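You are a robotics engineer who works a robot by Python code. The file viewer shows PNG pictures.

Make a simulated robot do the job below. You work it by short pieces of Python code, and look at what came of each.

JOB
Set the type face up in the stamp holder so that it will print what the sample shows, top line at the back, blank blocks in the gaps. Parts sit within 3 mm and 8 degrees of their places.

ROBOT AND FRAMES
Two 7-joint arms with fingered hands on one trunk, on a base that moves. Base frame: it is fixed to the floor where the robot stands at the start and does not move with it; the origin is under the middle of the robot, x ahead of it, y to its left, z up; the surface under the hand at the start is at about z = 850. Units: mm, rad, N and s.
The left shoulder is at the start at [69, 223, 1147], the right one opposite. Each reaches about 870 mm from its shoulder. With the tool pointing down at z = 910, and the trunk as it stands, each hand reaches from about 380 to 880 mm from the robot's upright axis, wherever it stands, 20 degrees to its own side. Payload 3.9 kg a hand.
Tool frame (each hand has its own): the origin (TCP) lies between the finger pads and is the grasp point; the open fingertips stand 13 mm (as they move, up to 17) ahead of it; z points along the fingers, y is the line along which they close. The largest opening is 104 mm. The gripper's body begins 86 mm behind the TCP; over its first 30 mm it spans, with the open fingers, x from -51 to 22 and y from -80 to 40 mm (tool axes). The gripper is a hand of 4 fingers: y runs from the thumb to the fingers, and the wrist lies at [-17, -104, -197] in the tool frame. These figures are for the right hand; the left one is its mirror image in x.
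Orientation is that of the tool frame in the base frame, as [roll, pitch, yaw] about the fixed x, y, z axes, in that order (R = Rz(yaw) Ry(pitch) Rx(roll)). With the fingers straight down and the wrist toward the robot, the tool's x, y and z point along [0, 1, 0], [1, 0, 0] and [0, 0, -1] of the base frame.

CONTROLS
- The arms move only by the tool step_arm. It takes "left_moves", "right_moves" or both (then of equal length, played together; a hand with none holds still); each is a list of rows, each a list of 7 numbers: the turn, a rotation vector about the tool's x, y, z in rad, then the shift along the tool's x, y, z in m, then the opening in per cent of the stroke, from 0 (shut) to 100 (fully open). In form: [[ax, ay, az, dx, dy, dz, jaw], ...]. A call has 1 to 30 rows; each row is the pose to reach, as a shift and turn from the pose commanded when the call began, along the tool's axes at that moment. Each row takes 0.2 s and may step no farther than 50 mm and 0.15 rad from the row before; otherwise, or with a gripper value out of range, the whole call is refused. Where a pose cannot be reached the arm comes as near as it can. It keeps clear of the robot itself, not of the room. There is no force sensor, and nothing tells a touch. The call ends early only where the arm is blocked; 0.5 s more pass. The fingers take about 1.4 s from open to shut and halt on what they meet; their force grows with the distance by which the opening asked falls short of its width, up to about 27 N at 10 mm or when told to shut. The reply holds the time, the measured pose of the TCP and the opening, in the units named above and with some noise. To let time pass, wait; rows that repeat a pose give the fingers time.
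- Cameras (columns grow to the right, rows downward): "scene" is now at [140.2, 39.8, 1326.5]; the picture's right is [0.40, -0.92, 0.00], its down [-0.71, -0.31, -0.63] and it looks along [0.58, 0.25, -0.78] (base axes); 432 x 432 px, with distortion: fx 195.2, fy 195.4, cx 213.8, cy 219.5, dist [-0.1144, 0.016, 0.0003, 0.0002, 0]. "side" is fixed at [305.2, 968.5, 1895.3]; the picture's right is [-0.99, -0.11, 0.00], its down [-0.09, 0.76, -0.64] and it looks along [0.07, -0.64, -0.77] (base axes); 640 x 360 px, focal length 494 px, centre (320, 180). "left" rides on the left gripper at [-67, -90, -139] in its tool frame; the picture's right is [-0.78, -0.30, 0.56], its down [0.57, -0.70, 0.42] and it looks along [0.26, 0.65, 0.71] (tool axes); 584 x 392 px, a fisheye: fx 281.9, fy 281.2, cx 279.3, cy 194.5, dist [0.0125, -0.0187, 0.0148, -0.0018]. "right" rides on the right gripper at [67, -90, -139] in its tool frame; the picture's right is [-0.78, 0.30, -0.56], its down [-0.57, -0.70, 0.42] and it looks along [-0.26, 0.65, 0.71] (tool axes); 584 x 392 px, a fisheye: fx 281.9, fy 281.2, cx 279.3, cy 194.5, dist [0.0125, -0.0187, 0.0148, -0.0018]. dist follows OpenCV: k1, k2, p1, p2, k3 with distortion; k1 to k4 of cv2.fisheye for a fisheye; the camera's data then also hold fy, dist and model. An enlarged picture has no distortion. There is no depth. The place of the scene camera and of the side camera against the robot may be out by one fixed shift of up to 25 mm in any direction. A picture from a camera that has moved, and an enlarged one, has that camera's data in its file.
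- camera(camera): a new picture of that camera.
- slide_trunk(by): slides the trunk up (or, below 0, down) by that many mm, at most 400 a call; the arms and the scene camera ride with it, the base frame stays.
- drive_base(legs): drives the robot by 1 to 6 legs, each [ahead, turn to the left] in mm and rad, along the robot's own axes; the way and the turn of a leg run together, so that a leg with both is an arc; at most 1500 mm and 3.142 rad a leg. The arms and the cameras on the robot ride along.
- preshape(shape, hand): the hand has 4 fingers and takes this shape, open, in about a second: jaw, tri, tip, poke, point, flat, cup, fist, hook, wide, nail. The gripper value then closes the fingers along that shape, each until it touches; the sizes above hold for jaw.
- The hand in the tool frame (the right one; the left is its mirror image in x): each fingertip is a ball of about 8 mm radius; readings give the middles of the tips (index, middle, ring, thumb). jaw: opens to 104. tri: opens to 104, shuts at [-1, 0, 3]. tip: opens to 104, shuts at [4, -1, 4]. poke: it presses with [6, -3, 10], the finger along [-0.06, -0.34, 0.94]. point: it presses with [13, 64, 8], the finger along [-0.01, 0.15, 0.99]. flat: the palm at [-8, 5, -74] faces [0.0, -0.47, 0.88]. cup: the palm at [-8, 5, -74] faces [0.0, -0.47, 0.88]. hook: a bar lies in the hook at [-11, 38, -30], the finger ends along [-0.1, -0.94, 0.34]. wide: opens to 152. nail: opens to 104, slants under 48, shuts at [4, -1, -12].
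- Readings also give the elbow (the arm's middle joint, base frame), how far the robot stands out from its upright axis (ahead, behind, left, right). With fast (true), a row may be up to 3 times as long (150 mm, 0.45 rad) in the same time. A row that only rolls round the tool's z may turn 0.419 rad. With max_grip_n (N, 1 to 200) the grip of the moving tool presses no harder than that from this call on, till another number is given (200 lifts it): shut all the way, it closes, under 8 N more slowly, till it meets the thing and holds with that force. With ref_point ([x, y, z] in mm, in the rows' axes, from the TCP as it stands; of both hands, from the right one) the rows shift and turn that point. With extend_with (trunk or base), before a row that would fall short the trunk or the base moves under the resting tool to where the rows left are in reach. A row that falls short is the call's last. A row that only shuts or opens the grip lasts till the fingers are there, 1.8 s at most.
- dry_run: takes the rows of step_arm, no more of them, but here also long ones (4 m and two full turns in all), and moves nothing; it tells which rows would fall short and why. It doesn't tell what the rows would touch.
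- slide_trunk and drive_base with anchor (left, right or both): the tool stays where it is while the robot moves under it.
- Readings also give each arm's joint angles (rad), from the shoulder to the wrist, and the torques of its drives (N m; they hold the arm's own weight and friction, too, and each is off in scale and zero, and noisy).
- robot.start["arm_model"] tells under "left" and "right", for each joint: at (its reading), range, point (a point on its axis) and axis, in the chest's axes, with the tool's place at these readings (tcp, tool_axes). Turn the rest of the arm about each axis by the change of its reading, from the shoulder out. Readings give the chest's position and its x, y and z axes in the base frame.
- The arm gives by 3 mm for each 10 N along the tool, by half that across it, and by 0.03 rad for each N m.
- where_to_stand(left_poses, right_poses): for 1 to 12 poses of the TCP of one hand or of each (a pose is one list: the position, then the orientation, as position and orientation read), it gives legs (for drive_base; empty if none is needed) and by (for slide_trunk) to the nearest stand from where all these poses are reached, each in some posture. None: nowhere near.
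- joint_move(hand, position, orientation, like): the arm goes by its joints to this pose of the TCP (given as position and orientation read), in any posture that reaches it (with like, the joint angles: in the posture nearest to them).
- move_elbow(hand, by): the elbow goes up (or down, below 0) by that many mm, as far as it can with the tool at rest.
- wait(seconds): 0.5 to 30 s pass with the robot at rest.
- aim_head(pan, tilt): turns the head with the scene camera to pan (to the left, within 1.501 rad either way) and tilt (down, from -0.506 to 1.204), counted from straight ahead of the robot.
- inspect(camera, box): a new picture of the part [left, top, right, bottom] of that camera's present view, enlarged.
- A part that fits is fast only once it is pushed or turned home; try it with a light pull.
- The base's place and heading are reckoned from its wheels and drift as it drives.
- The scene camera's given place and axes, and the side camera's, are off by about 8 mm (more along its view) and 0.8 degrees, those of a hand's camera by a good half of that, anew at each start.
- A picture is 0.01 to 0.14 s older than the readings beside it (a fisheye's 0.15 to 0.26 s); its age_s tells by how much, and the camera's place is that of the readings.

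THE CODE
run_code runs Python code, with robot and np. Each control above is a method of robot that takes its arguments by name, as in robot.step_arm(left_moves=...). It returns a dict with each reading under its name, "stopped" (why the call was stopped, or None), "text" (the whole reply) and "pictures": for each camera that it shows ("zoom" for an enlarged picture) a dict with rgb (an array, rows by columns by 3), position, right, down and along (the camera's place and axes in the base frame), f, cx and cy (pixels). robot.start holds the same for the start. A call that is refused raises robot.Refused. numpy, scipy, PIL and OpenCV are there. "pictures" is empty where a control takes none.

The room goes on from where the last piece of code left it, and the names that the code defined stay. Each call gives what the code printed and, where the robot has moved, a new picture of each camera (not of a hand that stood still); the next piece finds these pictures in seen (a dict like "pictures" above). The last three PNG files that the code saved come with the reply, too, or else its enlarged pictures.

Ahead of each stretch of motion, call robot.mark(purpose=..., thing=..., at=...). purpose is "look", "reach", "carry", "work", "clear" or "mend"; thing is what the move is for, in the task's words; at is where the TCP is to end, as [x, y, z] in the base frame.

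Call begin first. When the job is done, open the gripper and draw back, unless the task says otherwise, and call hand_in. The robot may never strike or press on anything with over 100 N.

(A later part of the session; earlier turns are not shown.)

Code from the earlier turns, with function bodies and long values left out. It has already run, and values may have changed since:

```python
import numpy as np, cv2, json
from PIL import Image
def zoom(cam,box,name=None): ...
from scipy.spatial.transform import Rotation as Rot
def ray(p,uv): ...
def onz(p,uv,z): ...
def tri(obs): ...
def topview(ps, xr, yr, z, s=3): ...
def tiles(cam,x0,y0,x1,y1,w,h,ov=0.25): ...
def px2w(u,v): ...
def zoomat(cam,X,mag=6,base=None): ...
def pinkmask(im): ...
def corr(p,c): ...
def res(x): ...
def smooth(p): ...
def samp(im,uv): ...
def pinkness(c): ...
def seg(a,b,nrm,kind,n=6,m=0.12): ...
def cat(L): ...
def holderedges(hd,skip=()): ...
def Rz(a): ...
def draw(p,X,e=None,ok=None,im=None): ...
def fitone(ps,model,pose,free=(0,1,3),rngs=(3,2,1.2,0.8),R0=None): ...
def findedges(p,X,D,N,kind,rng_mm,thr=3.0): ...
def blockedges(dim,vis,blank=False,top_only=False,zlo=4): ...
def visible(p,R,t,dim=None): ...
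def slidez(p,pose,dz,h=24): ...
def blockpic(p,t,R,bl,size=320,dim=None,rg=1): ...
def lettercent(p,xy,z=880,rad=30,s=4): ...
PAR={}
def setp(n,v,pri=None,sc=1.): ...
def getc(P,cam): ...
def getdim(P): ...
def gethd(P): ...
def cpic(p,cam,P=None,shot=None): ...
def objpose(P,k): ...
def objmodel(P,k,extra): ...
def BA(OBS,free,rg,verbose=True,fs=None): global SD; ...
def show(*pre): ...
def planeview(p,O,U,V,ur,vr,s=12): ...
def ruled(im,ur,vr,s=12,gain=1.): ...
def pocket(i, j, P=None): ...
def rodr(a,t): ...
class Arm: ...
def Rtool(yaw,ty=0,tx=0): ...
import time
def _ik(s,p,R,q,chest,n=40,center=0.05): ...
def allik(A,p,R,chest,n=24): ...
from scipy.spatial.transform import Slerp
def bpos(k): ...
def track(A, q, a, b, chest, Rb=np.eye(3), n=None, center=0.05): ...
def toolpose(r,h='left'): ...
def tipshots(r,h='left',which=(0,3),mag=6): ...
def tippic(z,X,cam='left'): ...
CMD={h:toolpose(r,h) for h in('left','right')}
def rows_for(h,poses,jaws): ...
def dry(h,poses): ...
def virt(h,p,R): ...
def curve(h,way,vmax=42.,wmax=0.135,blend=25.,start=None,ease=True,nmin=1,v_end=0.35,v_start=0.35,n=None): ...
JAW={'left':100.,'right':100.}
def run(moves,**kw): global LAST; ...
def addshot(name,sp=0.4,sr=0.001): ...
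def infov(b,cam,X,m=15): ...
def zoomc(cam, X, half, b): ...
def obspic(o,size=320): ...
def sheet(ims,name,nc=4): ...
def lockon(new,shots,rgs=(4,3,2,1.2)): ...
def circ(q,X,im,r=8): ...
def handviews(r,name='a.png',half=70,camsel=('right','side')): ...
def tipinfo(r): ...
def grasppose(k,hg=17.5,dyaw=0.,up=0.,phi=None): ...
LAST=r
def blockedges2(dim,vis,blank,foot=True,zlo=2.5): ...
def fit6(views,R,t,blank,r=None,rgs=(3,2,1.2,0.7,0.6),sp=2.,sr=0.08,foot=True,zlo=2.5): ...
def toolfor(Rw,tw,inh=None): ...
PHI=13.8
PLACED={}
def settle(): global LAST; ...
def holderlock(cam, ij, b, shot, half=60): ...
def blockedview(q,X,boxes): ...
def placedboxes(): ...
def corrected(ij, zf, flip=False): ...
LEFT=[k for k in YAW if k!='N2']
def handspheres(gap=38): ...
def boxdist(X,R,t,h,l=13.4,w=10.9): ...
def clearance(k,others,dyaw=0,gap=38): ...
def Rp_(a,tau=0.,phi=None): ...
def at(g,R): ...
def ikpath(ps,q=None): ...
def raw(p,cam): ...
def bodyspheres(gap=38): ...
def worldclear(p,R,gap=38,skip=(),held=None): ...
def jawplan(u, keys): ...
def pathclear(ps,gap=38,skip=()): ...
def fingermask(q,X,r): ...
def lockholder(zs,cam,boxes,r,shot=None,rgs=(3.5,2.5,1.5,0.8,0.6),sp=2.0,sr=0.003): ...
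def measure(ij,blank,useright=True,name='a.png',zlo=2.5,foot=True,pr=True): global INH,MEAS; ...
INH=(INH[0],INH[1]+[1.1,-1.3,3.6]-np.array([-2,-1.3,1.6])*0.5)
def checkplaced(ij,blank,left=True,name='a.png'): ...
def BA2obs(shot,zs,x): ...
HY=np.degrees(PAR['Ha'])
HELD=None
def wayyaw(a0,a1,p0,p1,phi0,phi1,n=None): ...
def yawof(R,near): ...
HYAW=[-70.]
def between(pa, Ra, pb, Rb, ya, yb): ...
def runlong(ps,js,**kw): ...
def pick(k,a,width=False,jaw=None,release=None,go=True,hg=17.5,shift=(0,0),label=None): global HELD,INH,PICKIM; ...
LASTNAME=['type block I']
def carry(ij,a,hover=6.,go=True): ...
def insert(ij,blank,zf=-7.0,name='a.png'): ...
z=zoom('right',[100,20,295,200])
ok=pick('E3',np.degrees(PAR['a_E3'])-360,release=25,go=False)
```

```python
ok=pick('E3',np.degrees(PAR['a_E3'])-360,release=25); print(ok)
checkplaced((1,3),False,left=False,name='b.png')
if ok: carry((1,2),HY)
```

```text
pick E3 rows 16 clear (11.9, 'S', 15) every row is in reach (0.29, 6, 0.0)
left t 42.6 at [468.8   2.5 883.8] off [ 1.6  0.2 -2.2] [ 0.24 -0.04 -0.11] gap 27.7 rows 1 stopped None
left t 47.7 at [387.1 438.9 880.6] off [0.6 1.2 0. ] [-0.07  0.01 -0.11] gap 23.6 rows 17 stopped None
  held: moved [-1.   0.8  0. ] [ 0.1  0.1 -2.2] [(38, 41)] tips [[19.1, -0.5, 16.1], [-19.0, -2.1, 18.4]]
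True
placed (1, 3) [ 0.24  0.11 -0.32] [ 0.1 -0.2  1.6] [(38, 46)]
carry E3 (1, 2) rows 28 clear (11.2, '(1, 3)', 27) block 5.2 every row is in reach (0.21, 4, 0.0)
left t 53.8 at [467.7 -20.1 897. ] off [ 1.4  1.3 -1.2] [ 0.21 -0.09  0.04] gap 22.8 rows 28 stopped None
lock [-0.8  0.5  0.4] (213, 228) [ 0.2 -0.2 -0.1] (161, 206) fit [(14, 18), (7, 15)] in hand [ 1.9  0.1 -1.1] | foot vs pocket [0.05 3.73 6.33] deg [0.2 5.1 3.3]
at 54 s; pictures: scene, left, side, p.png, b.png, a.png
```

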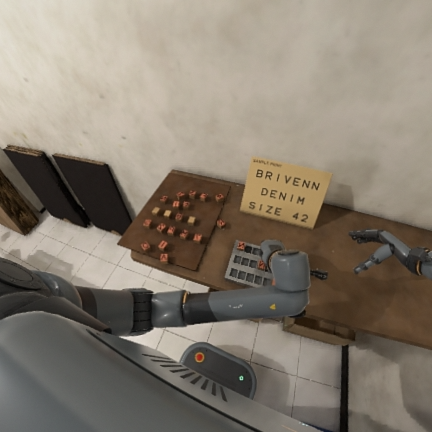

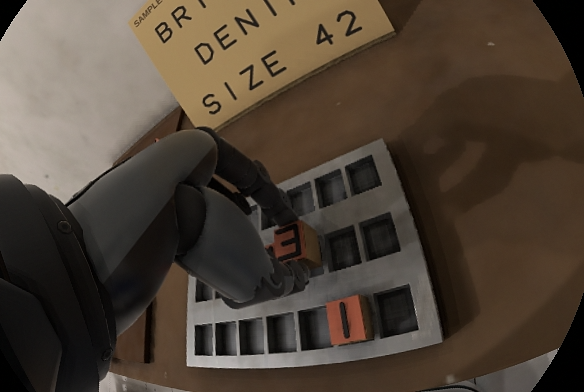

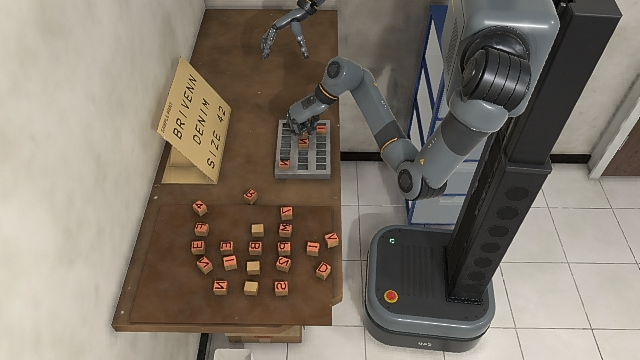

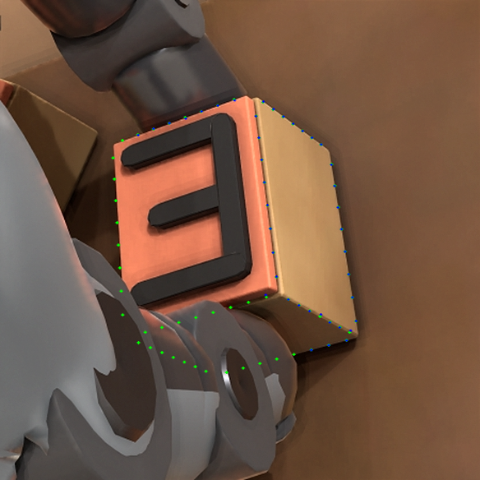

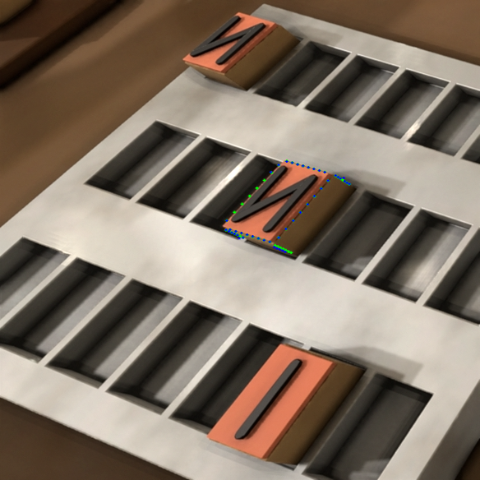

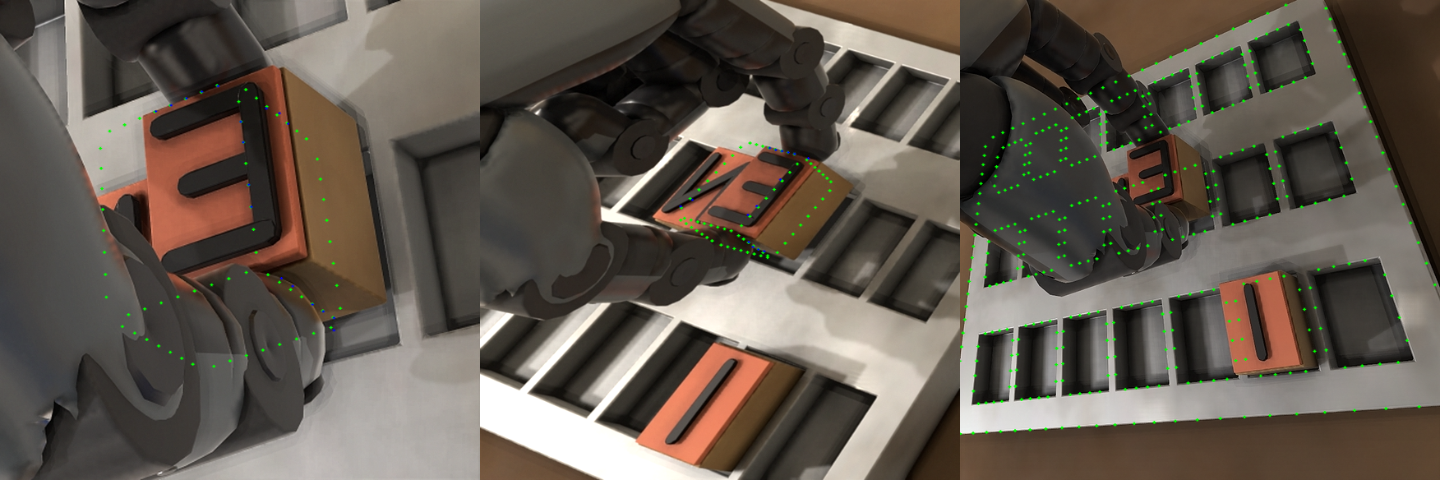

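```python
_fit6=fit6
def fitms(views,Rb,tb,blank,r,zlo=2.5,foot=True,sp=2.,sr=0.08,span=((0,0,0),),**kw):
    best=None
    for o in span:
        try: R2,t2,q_,ims=_fit6(views,Rb,tb+Rb@np.array(o,float),blank,r,rgs=(2,1.2),sp=sp,sr=sr*0.5,foot=foot,zlo=zlo)
        except Exception as ex: continue
        sc=sum(a for a,b in q_)
        if best is None or sc>best[0]: best=(sc,R2,t2)
    return _fit6(views,best[1],best[2],blank,r,rgs=(1.2,0.7,0.6),sp=sp,sr=sr,foot=foot,zlo=zlo)
SPAN=[(x,y,0) for x in(0,-2.5,2.5) for y in(0,-2.5,2.5,-5,5)]
def fit6(views,Rb,tb,blank,r=None,zlo=2.5,foot=True,sp=2.,sr=0.08,rgs=None):
    return fitms(views,Rb,tb,blank,r,zlo,foot,sp,sr,SPAN)
p,R=toolpose(LAST); INH=(Rp_(0).T@np.eye(3),np.array([-4.9,-1.4,20.6]))
t0=time.time(); d,a=measure((1,2),False); print(time.time()-t0,INH[1],tipinfo(LAST),LAST['left_joint angles'])
```

```text
lock [-0.8  0.5  0.4] (212, 227) [ 0.2 -0.2 -0.1] (165, 207) fit [(39, 44), (45, 53)] in hand [-2.6  0.7  0.4] | foot vs pocket [ 2.28 -2.61  4.72] deg [-0.3  1.   1.5]
5.239590883255005 [-7.465 -0.659 21.014] (array([-4.6 , -1.35,  3.75]), np.float64(21.69694947870451), np.float64(-11.638015080099743), np.float64(2.0177159924872337)) [0.26, 0.12, -1.002, 1.712, -0.367, -1.651, 1.408]
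at 54 s; pictures: a.png
```

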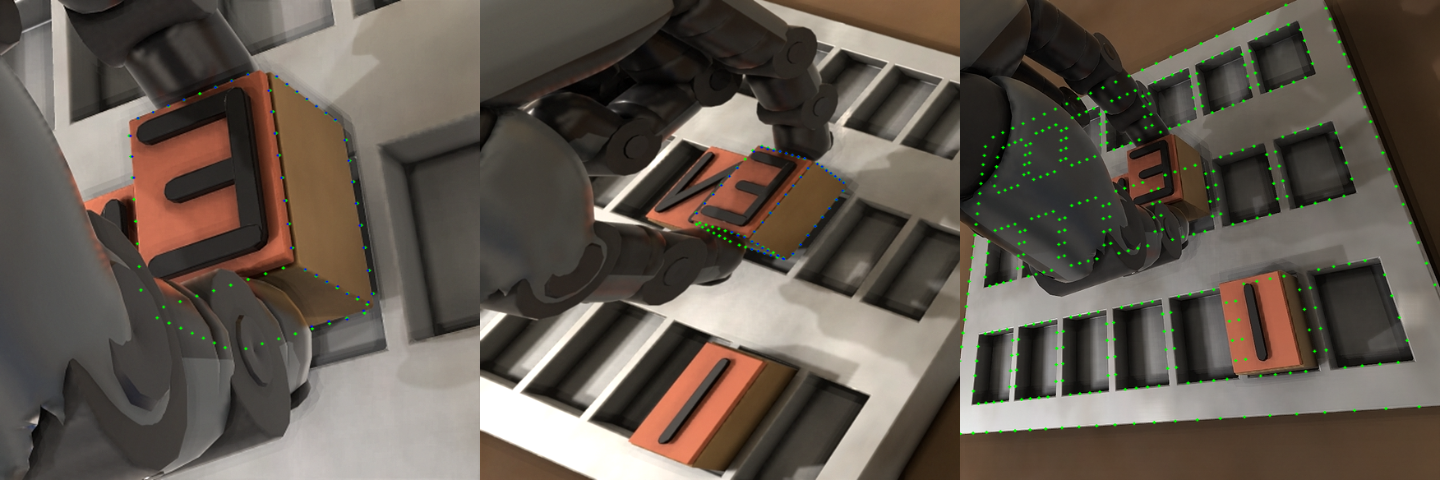

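```python
LOG=[]
d,a=insert((1,2),False); print(INH[1])
```

```text
left t 55.4 at [464.  -19.5 885.2] off [ 0.4 -0.3 -1.3] [ 0.18 -0.06  0.04] gap 22.8 rows 4 stopped None
lock [-1.  -0.4  2.3] (197, 224) [ 0.5 -0.1 -0.1] (156, 194) fit [(30, 30), (36, 40)] in hand [1.8 1.  0.7] | foot vs pocket [-0.49 -0.53 -5.93] deg [-0.5 -0.4  0.2]
[-5.72   0.346 21.729]
at 55 s; pictures: scene, left, side, a.png
```

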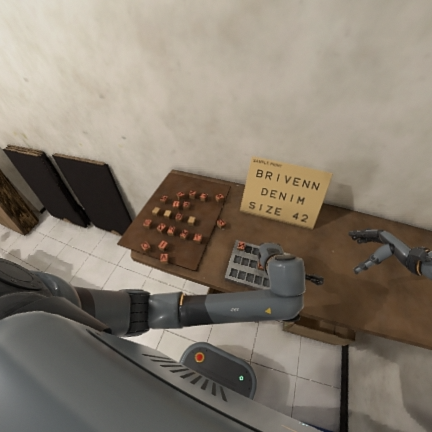

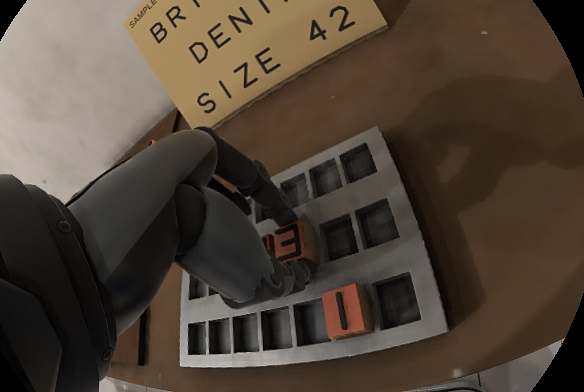

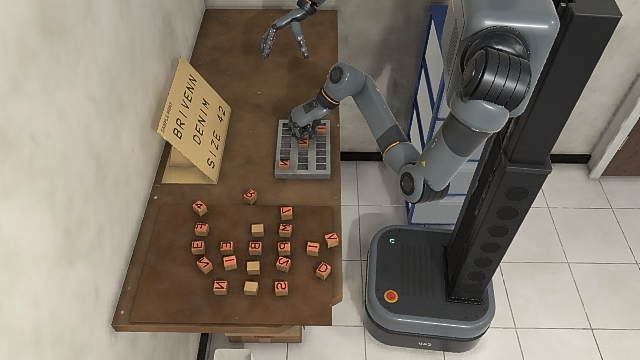

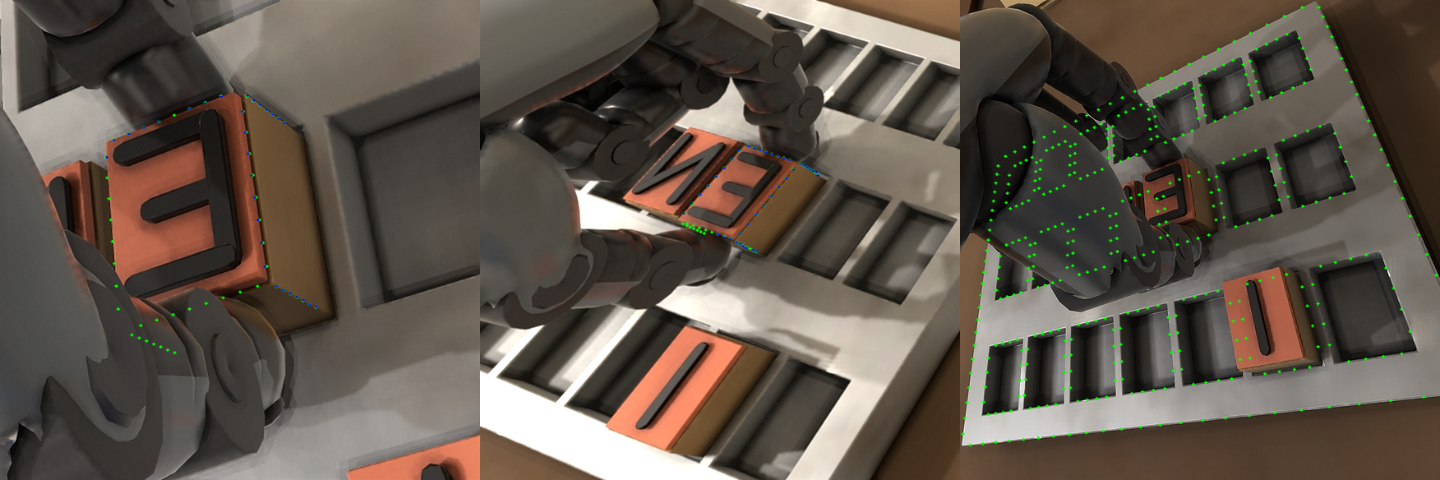

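```python
PLACED[(1,2)]='E3'
_fm=fingermask; OCC=[]
def fingermask(q,X,r):
    ok=_fm(q,X,r)
    return ok&blockedview(q,X,OCC) if OCC else ok
_fit6b=fit6
def fit6(views,Rb,tb,*a,**k):
    OCC[:]=[b for b in placedboxes() if np.linalg.norm((b[1]-tb)[:2])>15 and np.linalg.norm((b[1]-tb)[:2])<70]
    try: return _fit6b(views,Rb,tb,*a,**k)
    finally: OCC[:]=[]
def carry(ij,a,hover=6.,go=True):
    global INH
    RH,tH=objpose(PAR,'H'); p0,R0=CMD['left']; y0=yawof(R0,HYAW[0]); blank=HELD[0]=='b'
    INH=(INH[0],0.5*INH[1]+0.5*np.array([-5.3,-0.9,21.0]))
    i_,j_=ij; bias=1.3*(((i_,j_-1) in PLACED)*1.-((i_,j_+1) in PLACED)*1.)
    c=[toolfor(Rw,pocket(*ij)+[0,0,hover]+RH[:,1]*bias) for Rw in(RH,RH@Rz(np.pi))]
    i=int(np.argmin([abs(yawof(w[1],a+PHI)-a-PHI) for w in c])); w=c[i]; y1=yawof(w[1],a+PHI)
    if i==1 and HELD[0] not in 'bINZS': raise Exception('upside down')
    up=np.array([p0[0],p0[1],max(p0[2]+46,928)]); top=w[0]+[0,0,42-hover]
    way=[(up,R0)]+between(up,R0,top,w[1],y0,y1)+[w]
    ps,u=curve('left',way,blend=15,v_end=0.2)
    cl=min((worldclear(p,R,23)[0]+(i,) for i,(p,R) in enumerate(ps) if u[i]>0.5))
    cor=np.array([[sx*13.4,sy*10.9,z] for sx in(-1,0,1) for sy in(-1,0,1) for z in(0,11)])@INH[0].T+INH[1]
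    boxes=[(*objpose(PAR,o),26) for o in LEFT]+placedboxes()
    cb=min(boxdist(cor@R.T+p,*b).min() for p,R in ps for b in boxes)
    t=dry('left',ps if len(ps)<=30 else ps[1::2]+[ps[-1]]).split('\n')[0]
    print('carry',HELD,ij,'rows',len(ps),'clear',cl,'block',round(cb,1),t,ikpath(ps)[:3],'bias',bias)
    if not go or 'every row' not in t or cl[0]<2 or cb<3: return None
    robot.mark(purpose='carry',thing=LASTNAME[0],at=(w[0]-[0,0,hover+7]).tolist())
    r=runlong(ps,[0]*len(ps)); HYAW[0]=y1
    if r['stopped'] or 'out of reach' in r['text']: print(r['text']); return None
    settle(); return measure(ij,blank)
def goodfit(): return sum(a for a,b in MEAS[5])>=45 and MEAS[5][0][0]>=18 and MEAS[6][0]>=50
def cycle(k,ij,a_pick=None,a_place=None,release=29,**kw):
    prev=list(PLACED)[-1]; blank=k[0]=='b'
    ok=pick(k,np.degrees(PAR['a_'+k]) if a_pick is None else a_pick,release=release,**kw)
    if HELD!=k: return False
    checkplaced(prev,PLACED[prev][0]=='b',left=False,name='b.png')
    if not ok: print('GRIP?'); return False
    m=carry(ij,HY if a_place is None else a_place)
    if m is None: return False
    d,a=m; h=MEAS[7]
    if not goodfit() or np.abs(a).max()>6 or np.hypot(d[0],d[1])>5.5 or d[2]<2.5: print('LOOK FIRST'); return False
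    d,a=insert(ij,blank,name=None)
    Image.fromarray(np.vstack([h,MEAS[7]])).save('a.png')
    if goodfit() and d[2]<-4 and np.abs(a).max()<4 and np.abs(d[:2]).max()<1.6:
        PLACED[ij]=k; print('IN',k,ij); return True
    print('NOT SURE IN'); return False
cycle('I2',(1,4),jaw=34,shift=(0.5,0))
```

```text
pick I2 rows 14 clear (4.6, 'V', 13) every row is in reach (0.16, 4, 0.0)
left t 56.7 at [464.3 -19.8 885.6] off [ 0.7 -0.6 -0.9] [ 0.18 -0.06  0.04] gap 28.7 rows 1 stopped None
left t 61.2 at [397.5 343.1 880.7] off [ 0.4 -0.7  0.1] [0.12 0.24 0.25] gap 21.4 rows 15 stopped None
  held: moved [ 2.   1.1 -1.3] [-0.5 -0.2 -2.4] [(42, 44)] tips [[17.3, -0.3, 17.9], [-19.8, -1.0, 20.1]]
placed (1, 2) [-0.18 -0.81  1.03] [-0.  -0.2  0.5] [(44, 53)]
carry I2 (1, 4) rows 12 clear (11.1, '(1, 3)', 11) block 6.5 every row is in reach (0.15, 4, 0.0) bias 1.3
left t 64.1 at [459.1  34.2 898.6] off [-0.2 -0.2 -0.6] [ 0.23 -0.09 -0.32] gap 20.9 rows 12 stopped None
lock [-0.4 -0.   1.1] (181, 195) [ 0.2 -0.2 -0.2] (188, 232) fit [(32, 34), (32, 40)] in hand [-0.2  0.4  1.4] | foot vs pocket [-0.22  0.91  5.07] deg [0.1 0.9 0. ]
left t 65.4 at [459.7  34.  885.1] off [ 0.4  0.5 -2. ] [0.03 0.02 0.27] gap 20.9 rows 3 stopped None
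lock [-0.  -0.1  3.1] (175, 189) [ 0.2 -0.2 -0.3] (179, 234) fit [(27, 27), (29, 36)] in hand [-0.3 -0.8 -1.5] | foot vs pocket [ 0.41  0.16 -4.87] deg [-0.  -0.2  0.6]
IN I2 (1, 4)
at 65 s; pictures: scene, left, side, p.png, b.png, a.png
```

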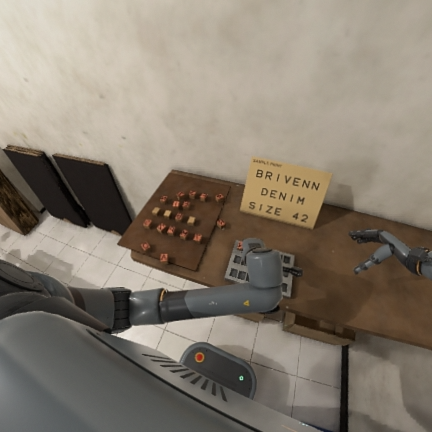

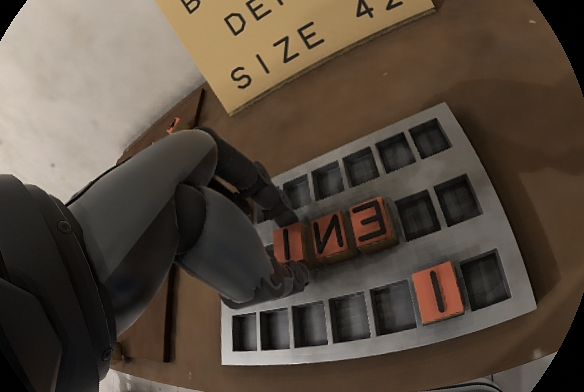

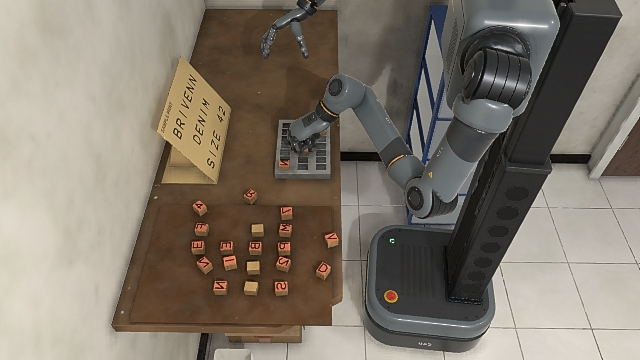

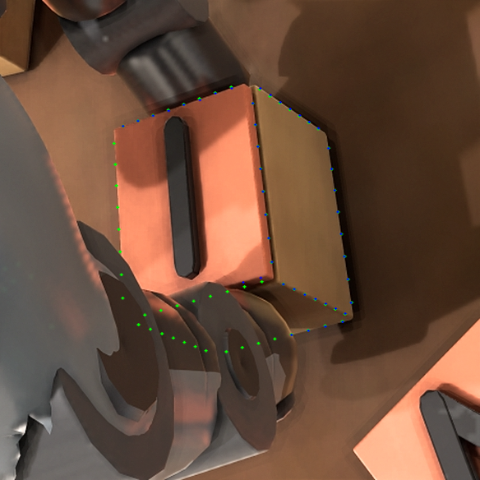

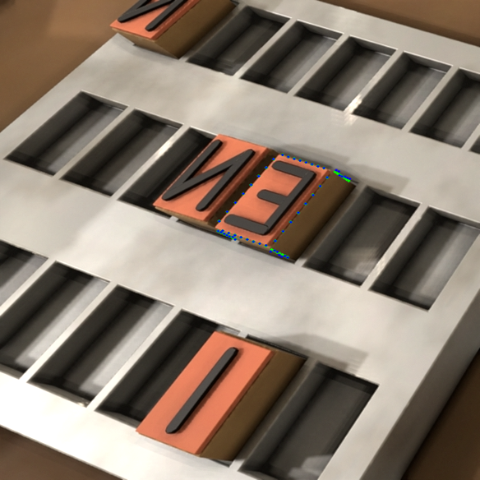

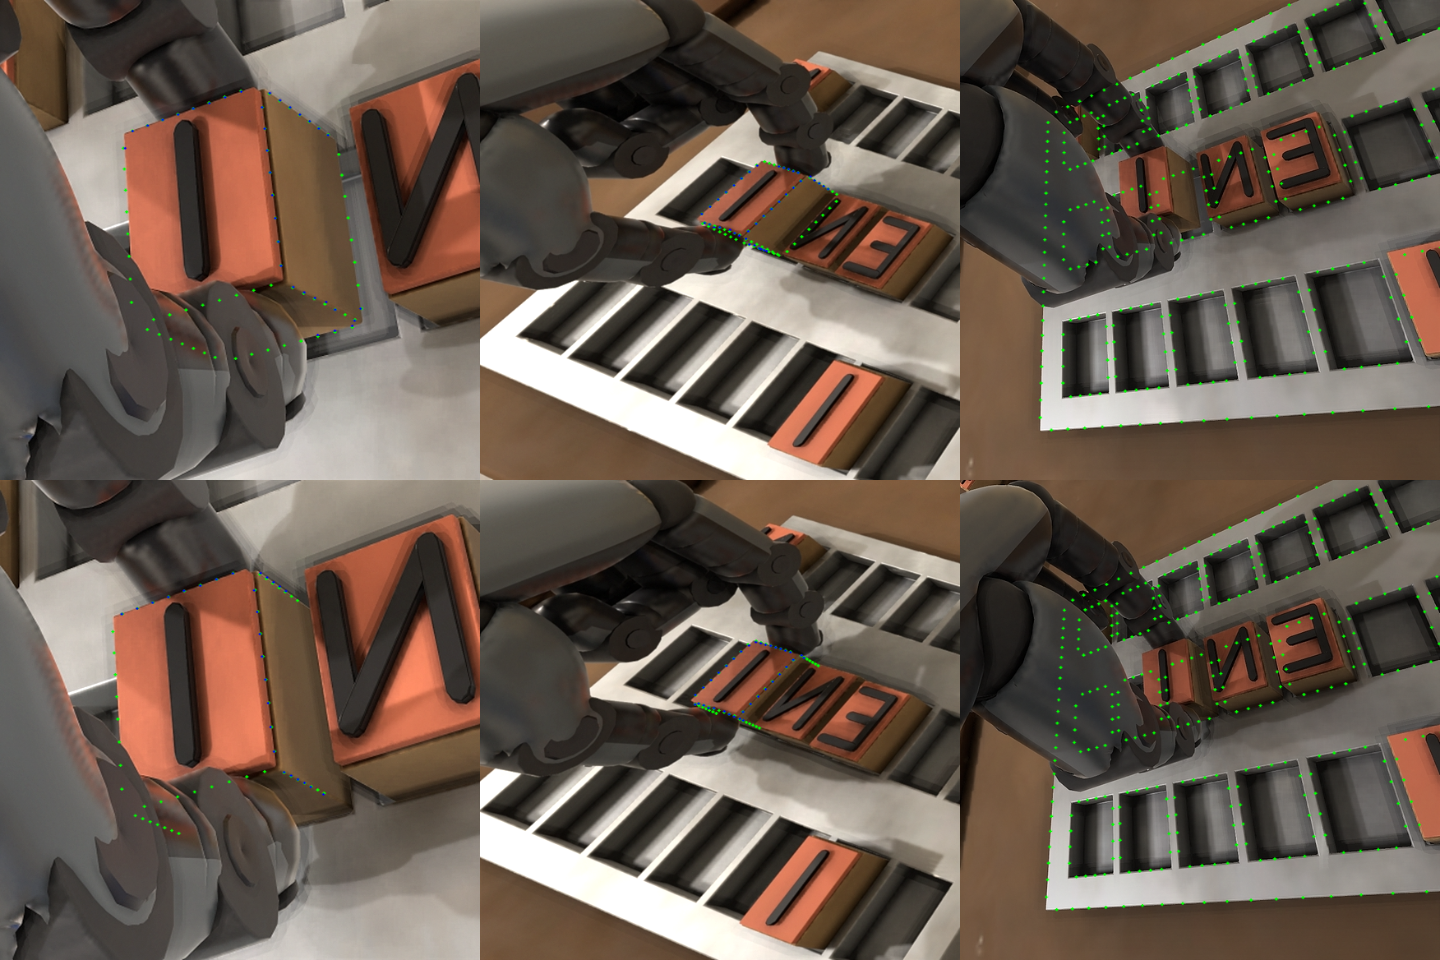

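```python
cycle('M',(1,5))
```

```text
pick M rows 11 clear (8.3, 'b3', 10) every row is in reach (0.31, 6, 0.0)
left t 66.9 at [460.8  34.1 886.2] off [ 1.5  0.6 -0.9] [-0.03 -0.13  0.21] gap 28.6 rows 1 stopped None
left t 70.8 at [469.8 299.3 880.4] off [ 0.6  0.5 -0.2] [-0.08 -0.17  0.12] gap 22.6 rows 12 stopped None
  held: moved [ 1.4  1.9 -0.5] [-0.7  0.2 -2.2] [(42, 43)] tips [[17.7, 0.1, 17.0], [-21.3, -2.2, 17.3]]
placed (1, 4) [ 0.26  0.72 -1.13] [-3.5 -0.4  1.6] [(38, 39)]
carry M (1, 5) rows 10 clear (11.1, '(1, 4)', 9) block 6.5 every row is in reach (0.3, 4, 0.0) bias 1.3
left t 73.3 at [457.1  63.2 897.3] off [ 0.7  1.7 -1.4] [ 0.04 -0.03 -0.29] gap 22.3 rows 10 stopped None
lock [-1.1  0.6 -0.5] (157, 171) [ 0.2 -0.2 -0.1] (151, 196) fit [(40, 42), (26, 34)] in hand [-2.1 -0.3 -1.3] | foot vs pocket [-0.04  1.67  5.57] deg [ 0.5 -0.4  0.7]
left t 75.1 at [457.6  61.3 884.6] off [ 0.8  1.3 -1.4] [-0.12 -0.11  0.17] gap 22.3 rows 4 stopped None
lock [-0.3 -0.9 -1.2] (152, 167) [ 0.4 -0.2 -0.1] (153, 199) fit [(22, 27), (19, 20)] in hand [ 2.6 -0.7 -1.3] | foot vs pocket [-0.45  0.16 -6.72] deg [0.1 0.2 0.8]
NOT SURE IN
at 75 s; pictures: scene, left, side, p.png, b.png, a.png
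```

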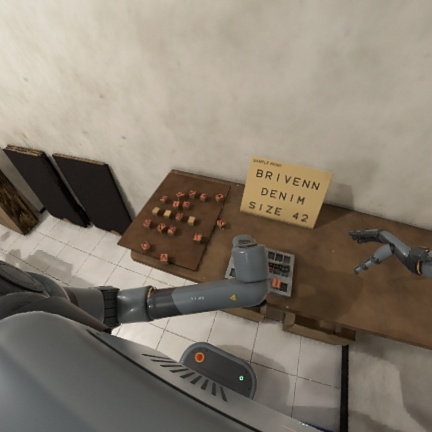

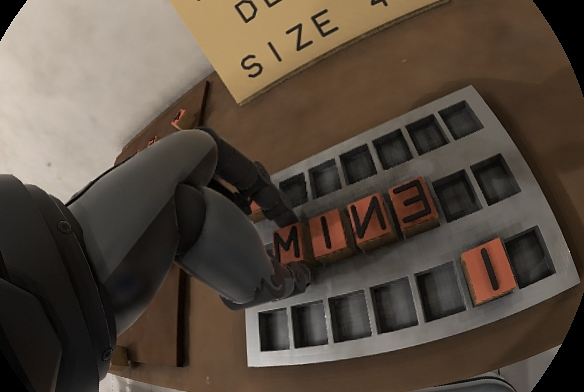

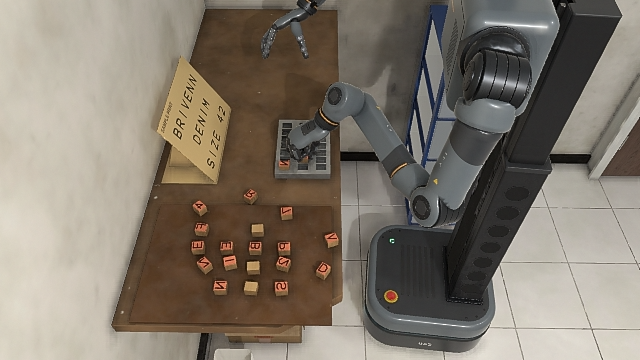

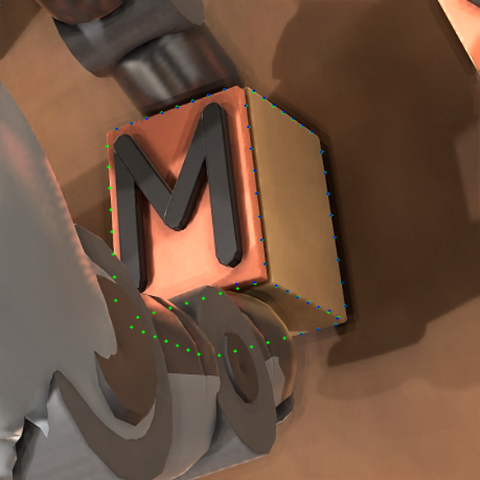

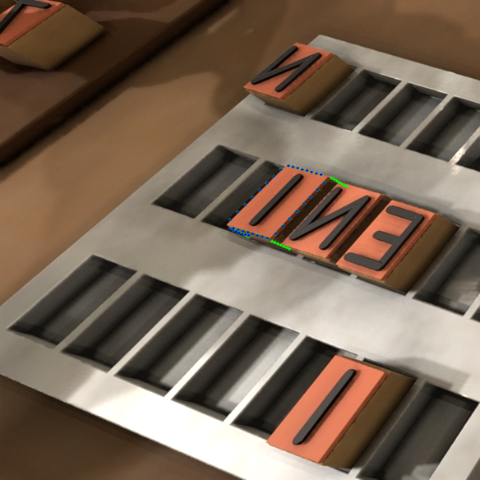

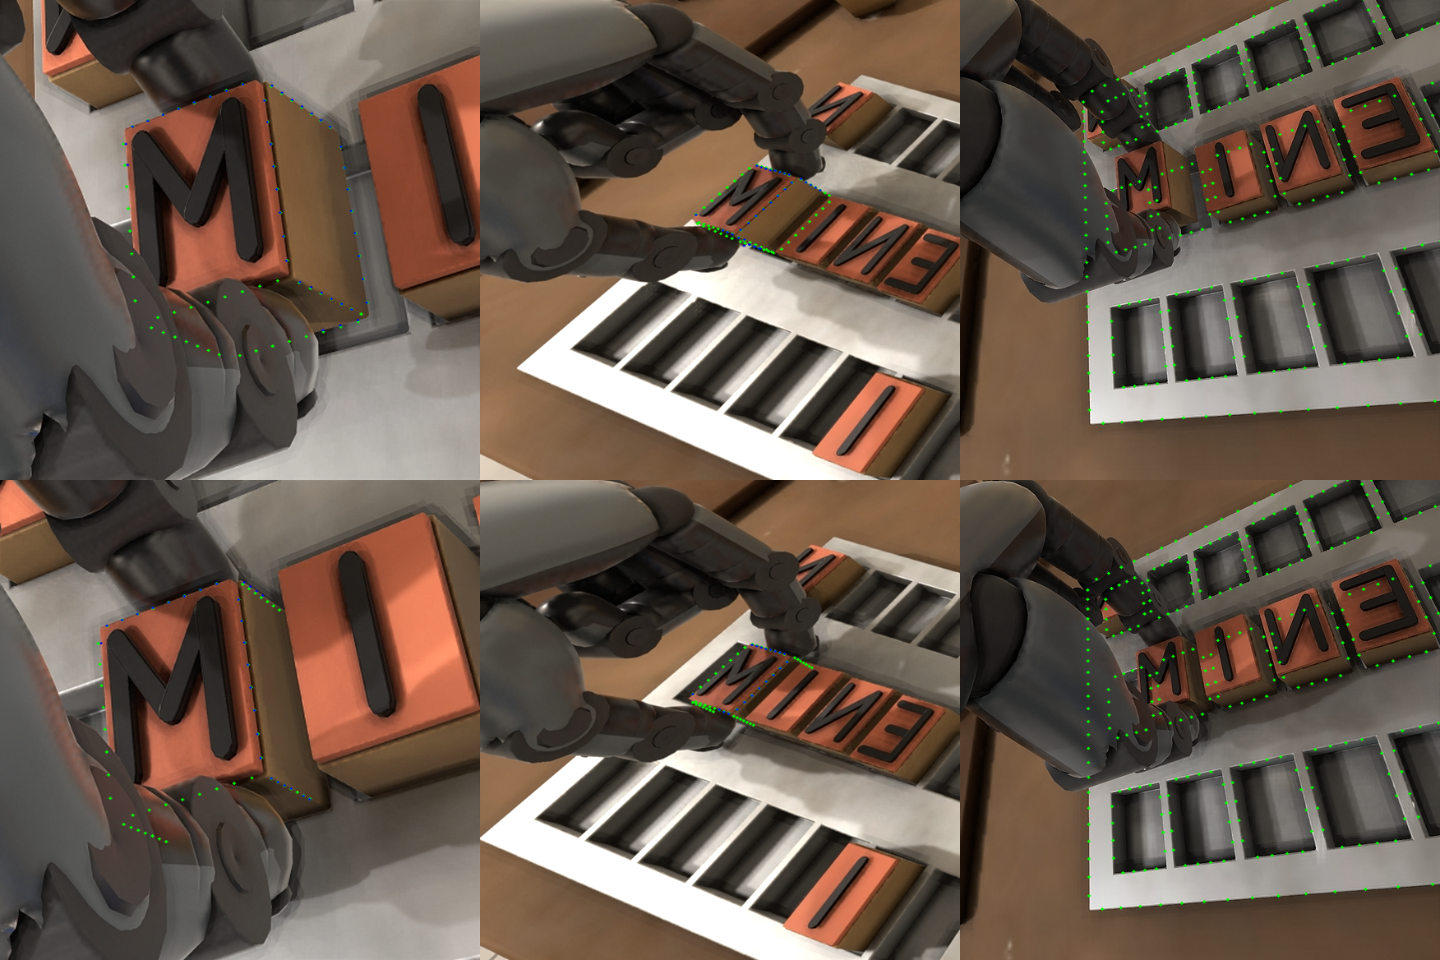

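```python
PLACED[(1,5)]='M'
def goodfit(): return sum(a for a,b in MEAS[5])>=36 and MEAS[5][0][0]>=17 and MEAS[6][0]>=50
cycle('b1',(1,6))
```

```text
pick b1 rows 14 clear (8.5, 'N1', 13) every row is in reach (0.34, 6, 0.0)
left t 76.6 at [457.7  61.1 884.4] off [ 0.9  1.1 -1.6] [-0.12 -0.11  0.17] gap 29.2 rows 1 stopped None
left t 81.3 at [522.5 460.8 880.4] off [ 1.1  0.2 -0.2] [-0.16 -0.07  0.27] gap 22.9 rows 15 stopped None
  held: moved [1.9 0.9 0.3] [-0.7  1.  -1.3] [(41, 44)] tips [[18.3, 1.6, 16.6], [-20.9, -0.3, 15.9]]
placed (1, 5) [-1.18  3.23  0.34] [0.7 1.6 2.5] [(16, 25)]
carry b1 (1, 6) rows 14 clear (8.4, '(0, 6)', 13) block 6.5 every row is in reach (0.34, 4, 0.0) bias 1.3
left t 84.5 at [454.4  90.  897.6] off [ 1.   1.4 -0.6] [ 0.11 -0.05  0.08] gap 23.9 rows 14 stopped None
lock [-0.7  0.6  0.6] (120, 135) [ 0.2 -0.2 -0.1] (105, 156) fit [(42, 42), (31, 37)] in hand [-0.5  0.6  0.3] | foot vs pocket [1.38 2.91 5.64] deg [0.1 0.8 0.9]
left t 86.1 at [453.5  87.2 885.6] off [1.4 1.6 0. ] [-0.15  0.26 -0.14] gap 23.9 rows 4 stopped None
lock [ 0.3 -0.6  1.7] (118, 134) [ 0.2 -0.2 -0. ] (99, 151) fit [(26, 26), (17, 24)] in hand [ 1.2 -0.9 -0.1] | foot vs pocket [-0.12 -0.23 -5.1 ] deg [ 0.2  0.1 -0.3]
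IN b1 (1, 6)
at 86 s; pictures: scene, left, side, p.png, b.png, a.png
```

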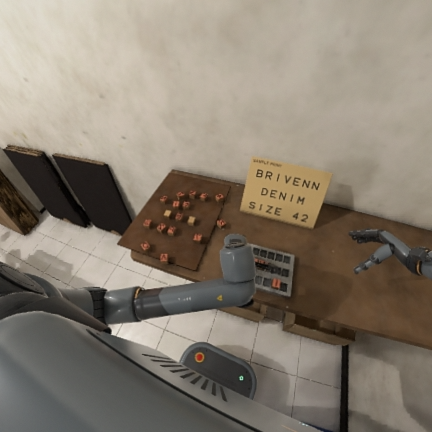

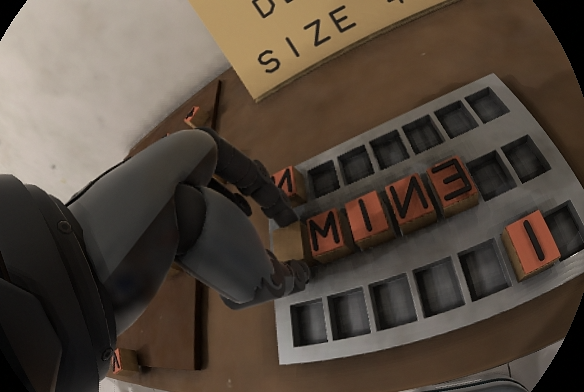

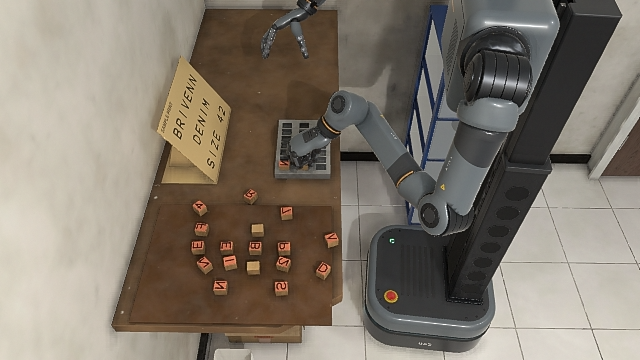

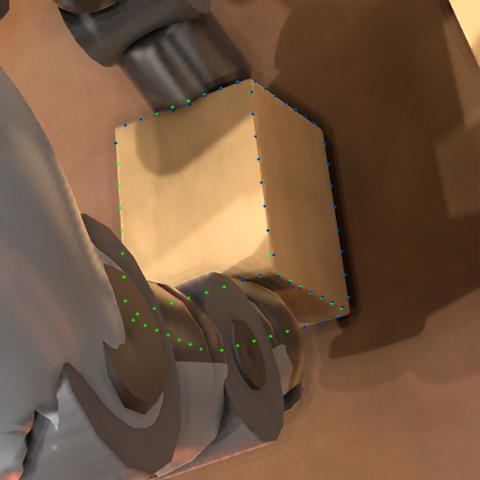

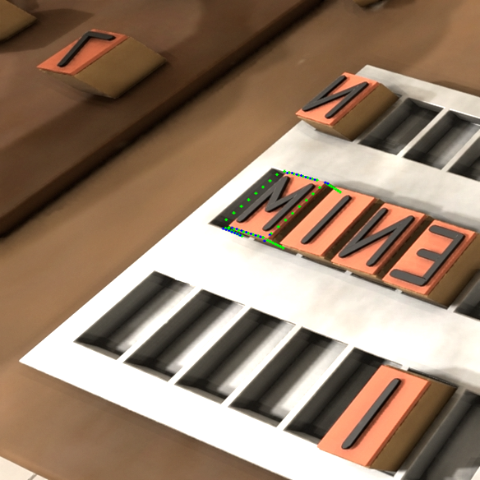

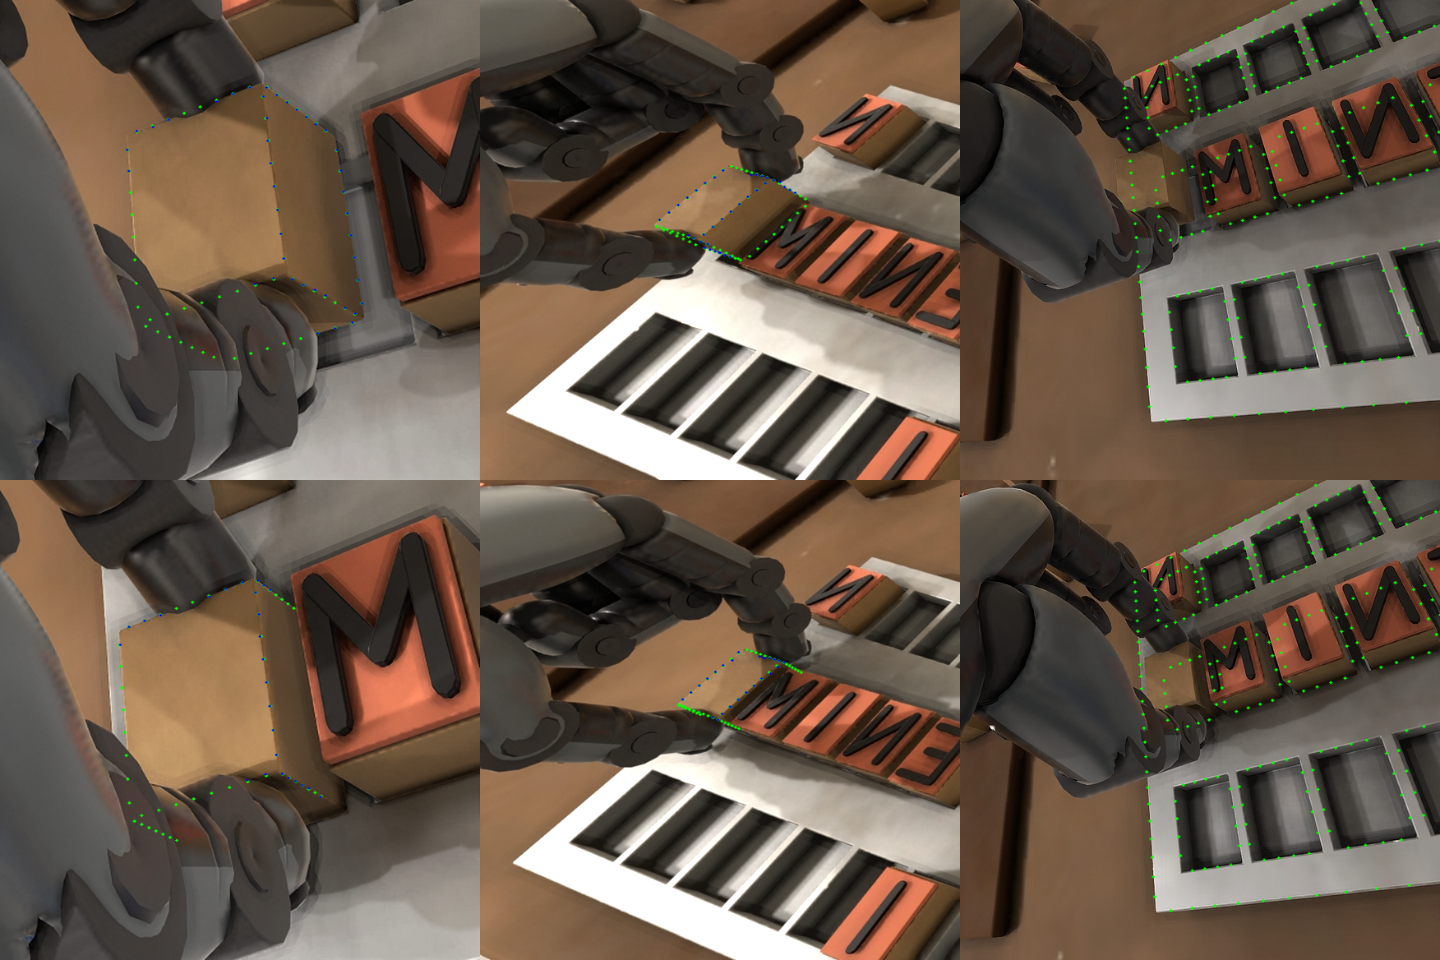

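```python
G=np.array([-4.2,-0.5,3.0])
cycle('D',(1,1))
```

```text
pick D rows 13 clear (16.4, 'table', 12) every row is in reach (0.29, 4, 0.0)
left t 87.4 at [453.6  87.3 885.8] off [1.5 1.7 0.2] [-0.15  0.26 -0.14] gap 29.0 rows 1 stopped None
left t 91.7 at [362.2 396.2 880.4] off [ 0.6  0.5 -0.2] [ 0.27 -0.   -0.03] gap 24.3 rows 14 stopped None
  held: moved [1.1 1.7 0.6] [-0.4  1.  -3.2] [(41, 42)] tips [[18.1, -0.4, 15.9], [-21.1, -2.7, 17.5]]
placed (1, 6) [ 0.14 -1.1   1.09] [-0.1  0.2  0.9] [(27, 29)]
carry D (1, 1) rows 16 clear (7.9, '(2, 1)', 15) block 6.5 every row is in reach (0.22, 6, 0.0) bias -1.3
left t 95.3 at [468.6 -49.4 897.4] off [ 1.  -0.4 -0.7] [ 0.04 -0.03  0.04] gap 24.9 rows 16 stopped None
lock [-1.2  0.2  1. ] (173, 180) [ 0.4 -0.2 -0.2] (119, 141) fit [(36, 40), (49, 52)] in hand [-0.7  0.9  0.9] | foot vs pocket [ 0.97 -1.75  5.68] deg [-0.4 -0.5  2.8]
left t 96.9 at [467.7 -45.3 883.6] off [ 0.9  2.1 -1.8] [ 0.05 -0.06  0.11] gap 24.9 rows 4 stopped None
lock [-0.1 -1.   0.3] (160, 178) [ 0.5 -0.1 -0.4] (114, 147) fit [(29, 31), (39, 43)] in hand [-1.1 -1.1 -3.8] | foot vs pocket [ 0.09 -0.47 -5.35] deg [ 0.1 -0.4 -0.1]
IN D (1, 1)
at 97 s; pictures: scene, left, side, p.png, b.png, a.png
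```

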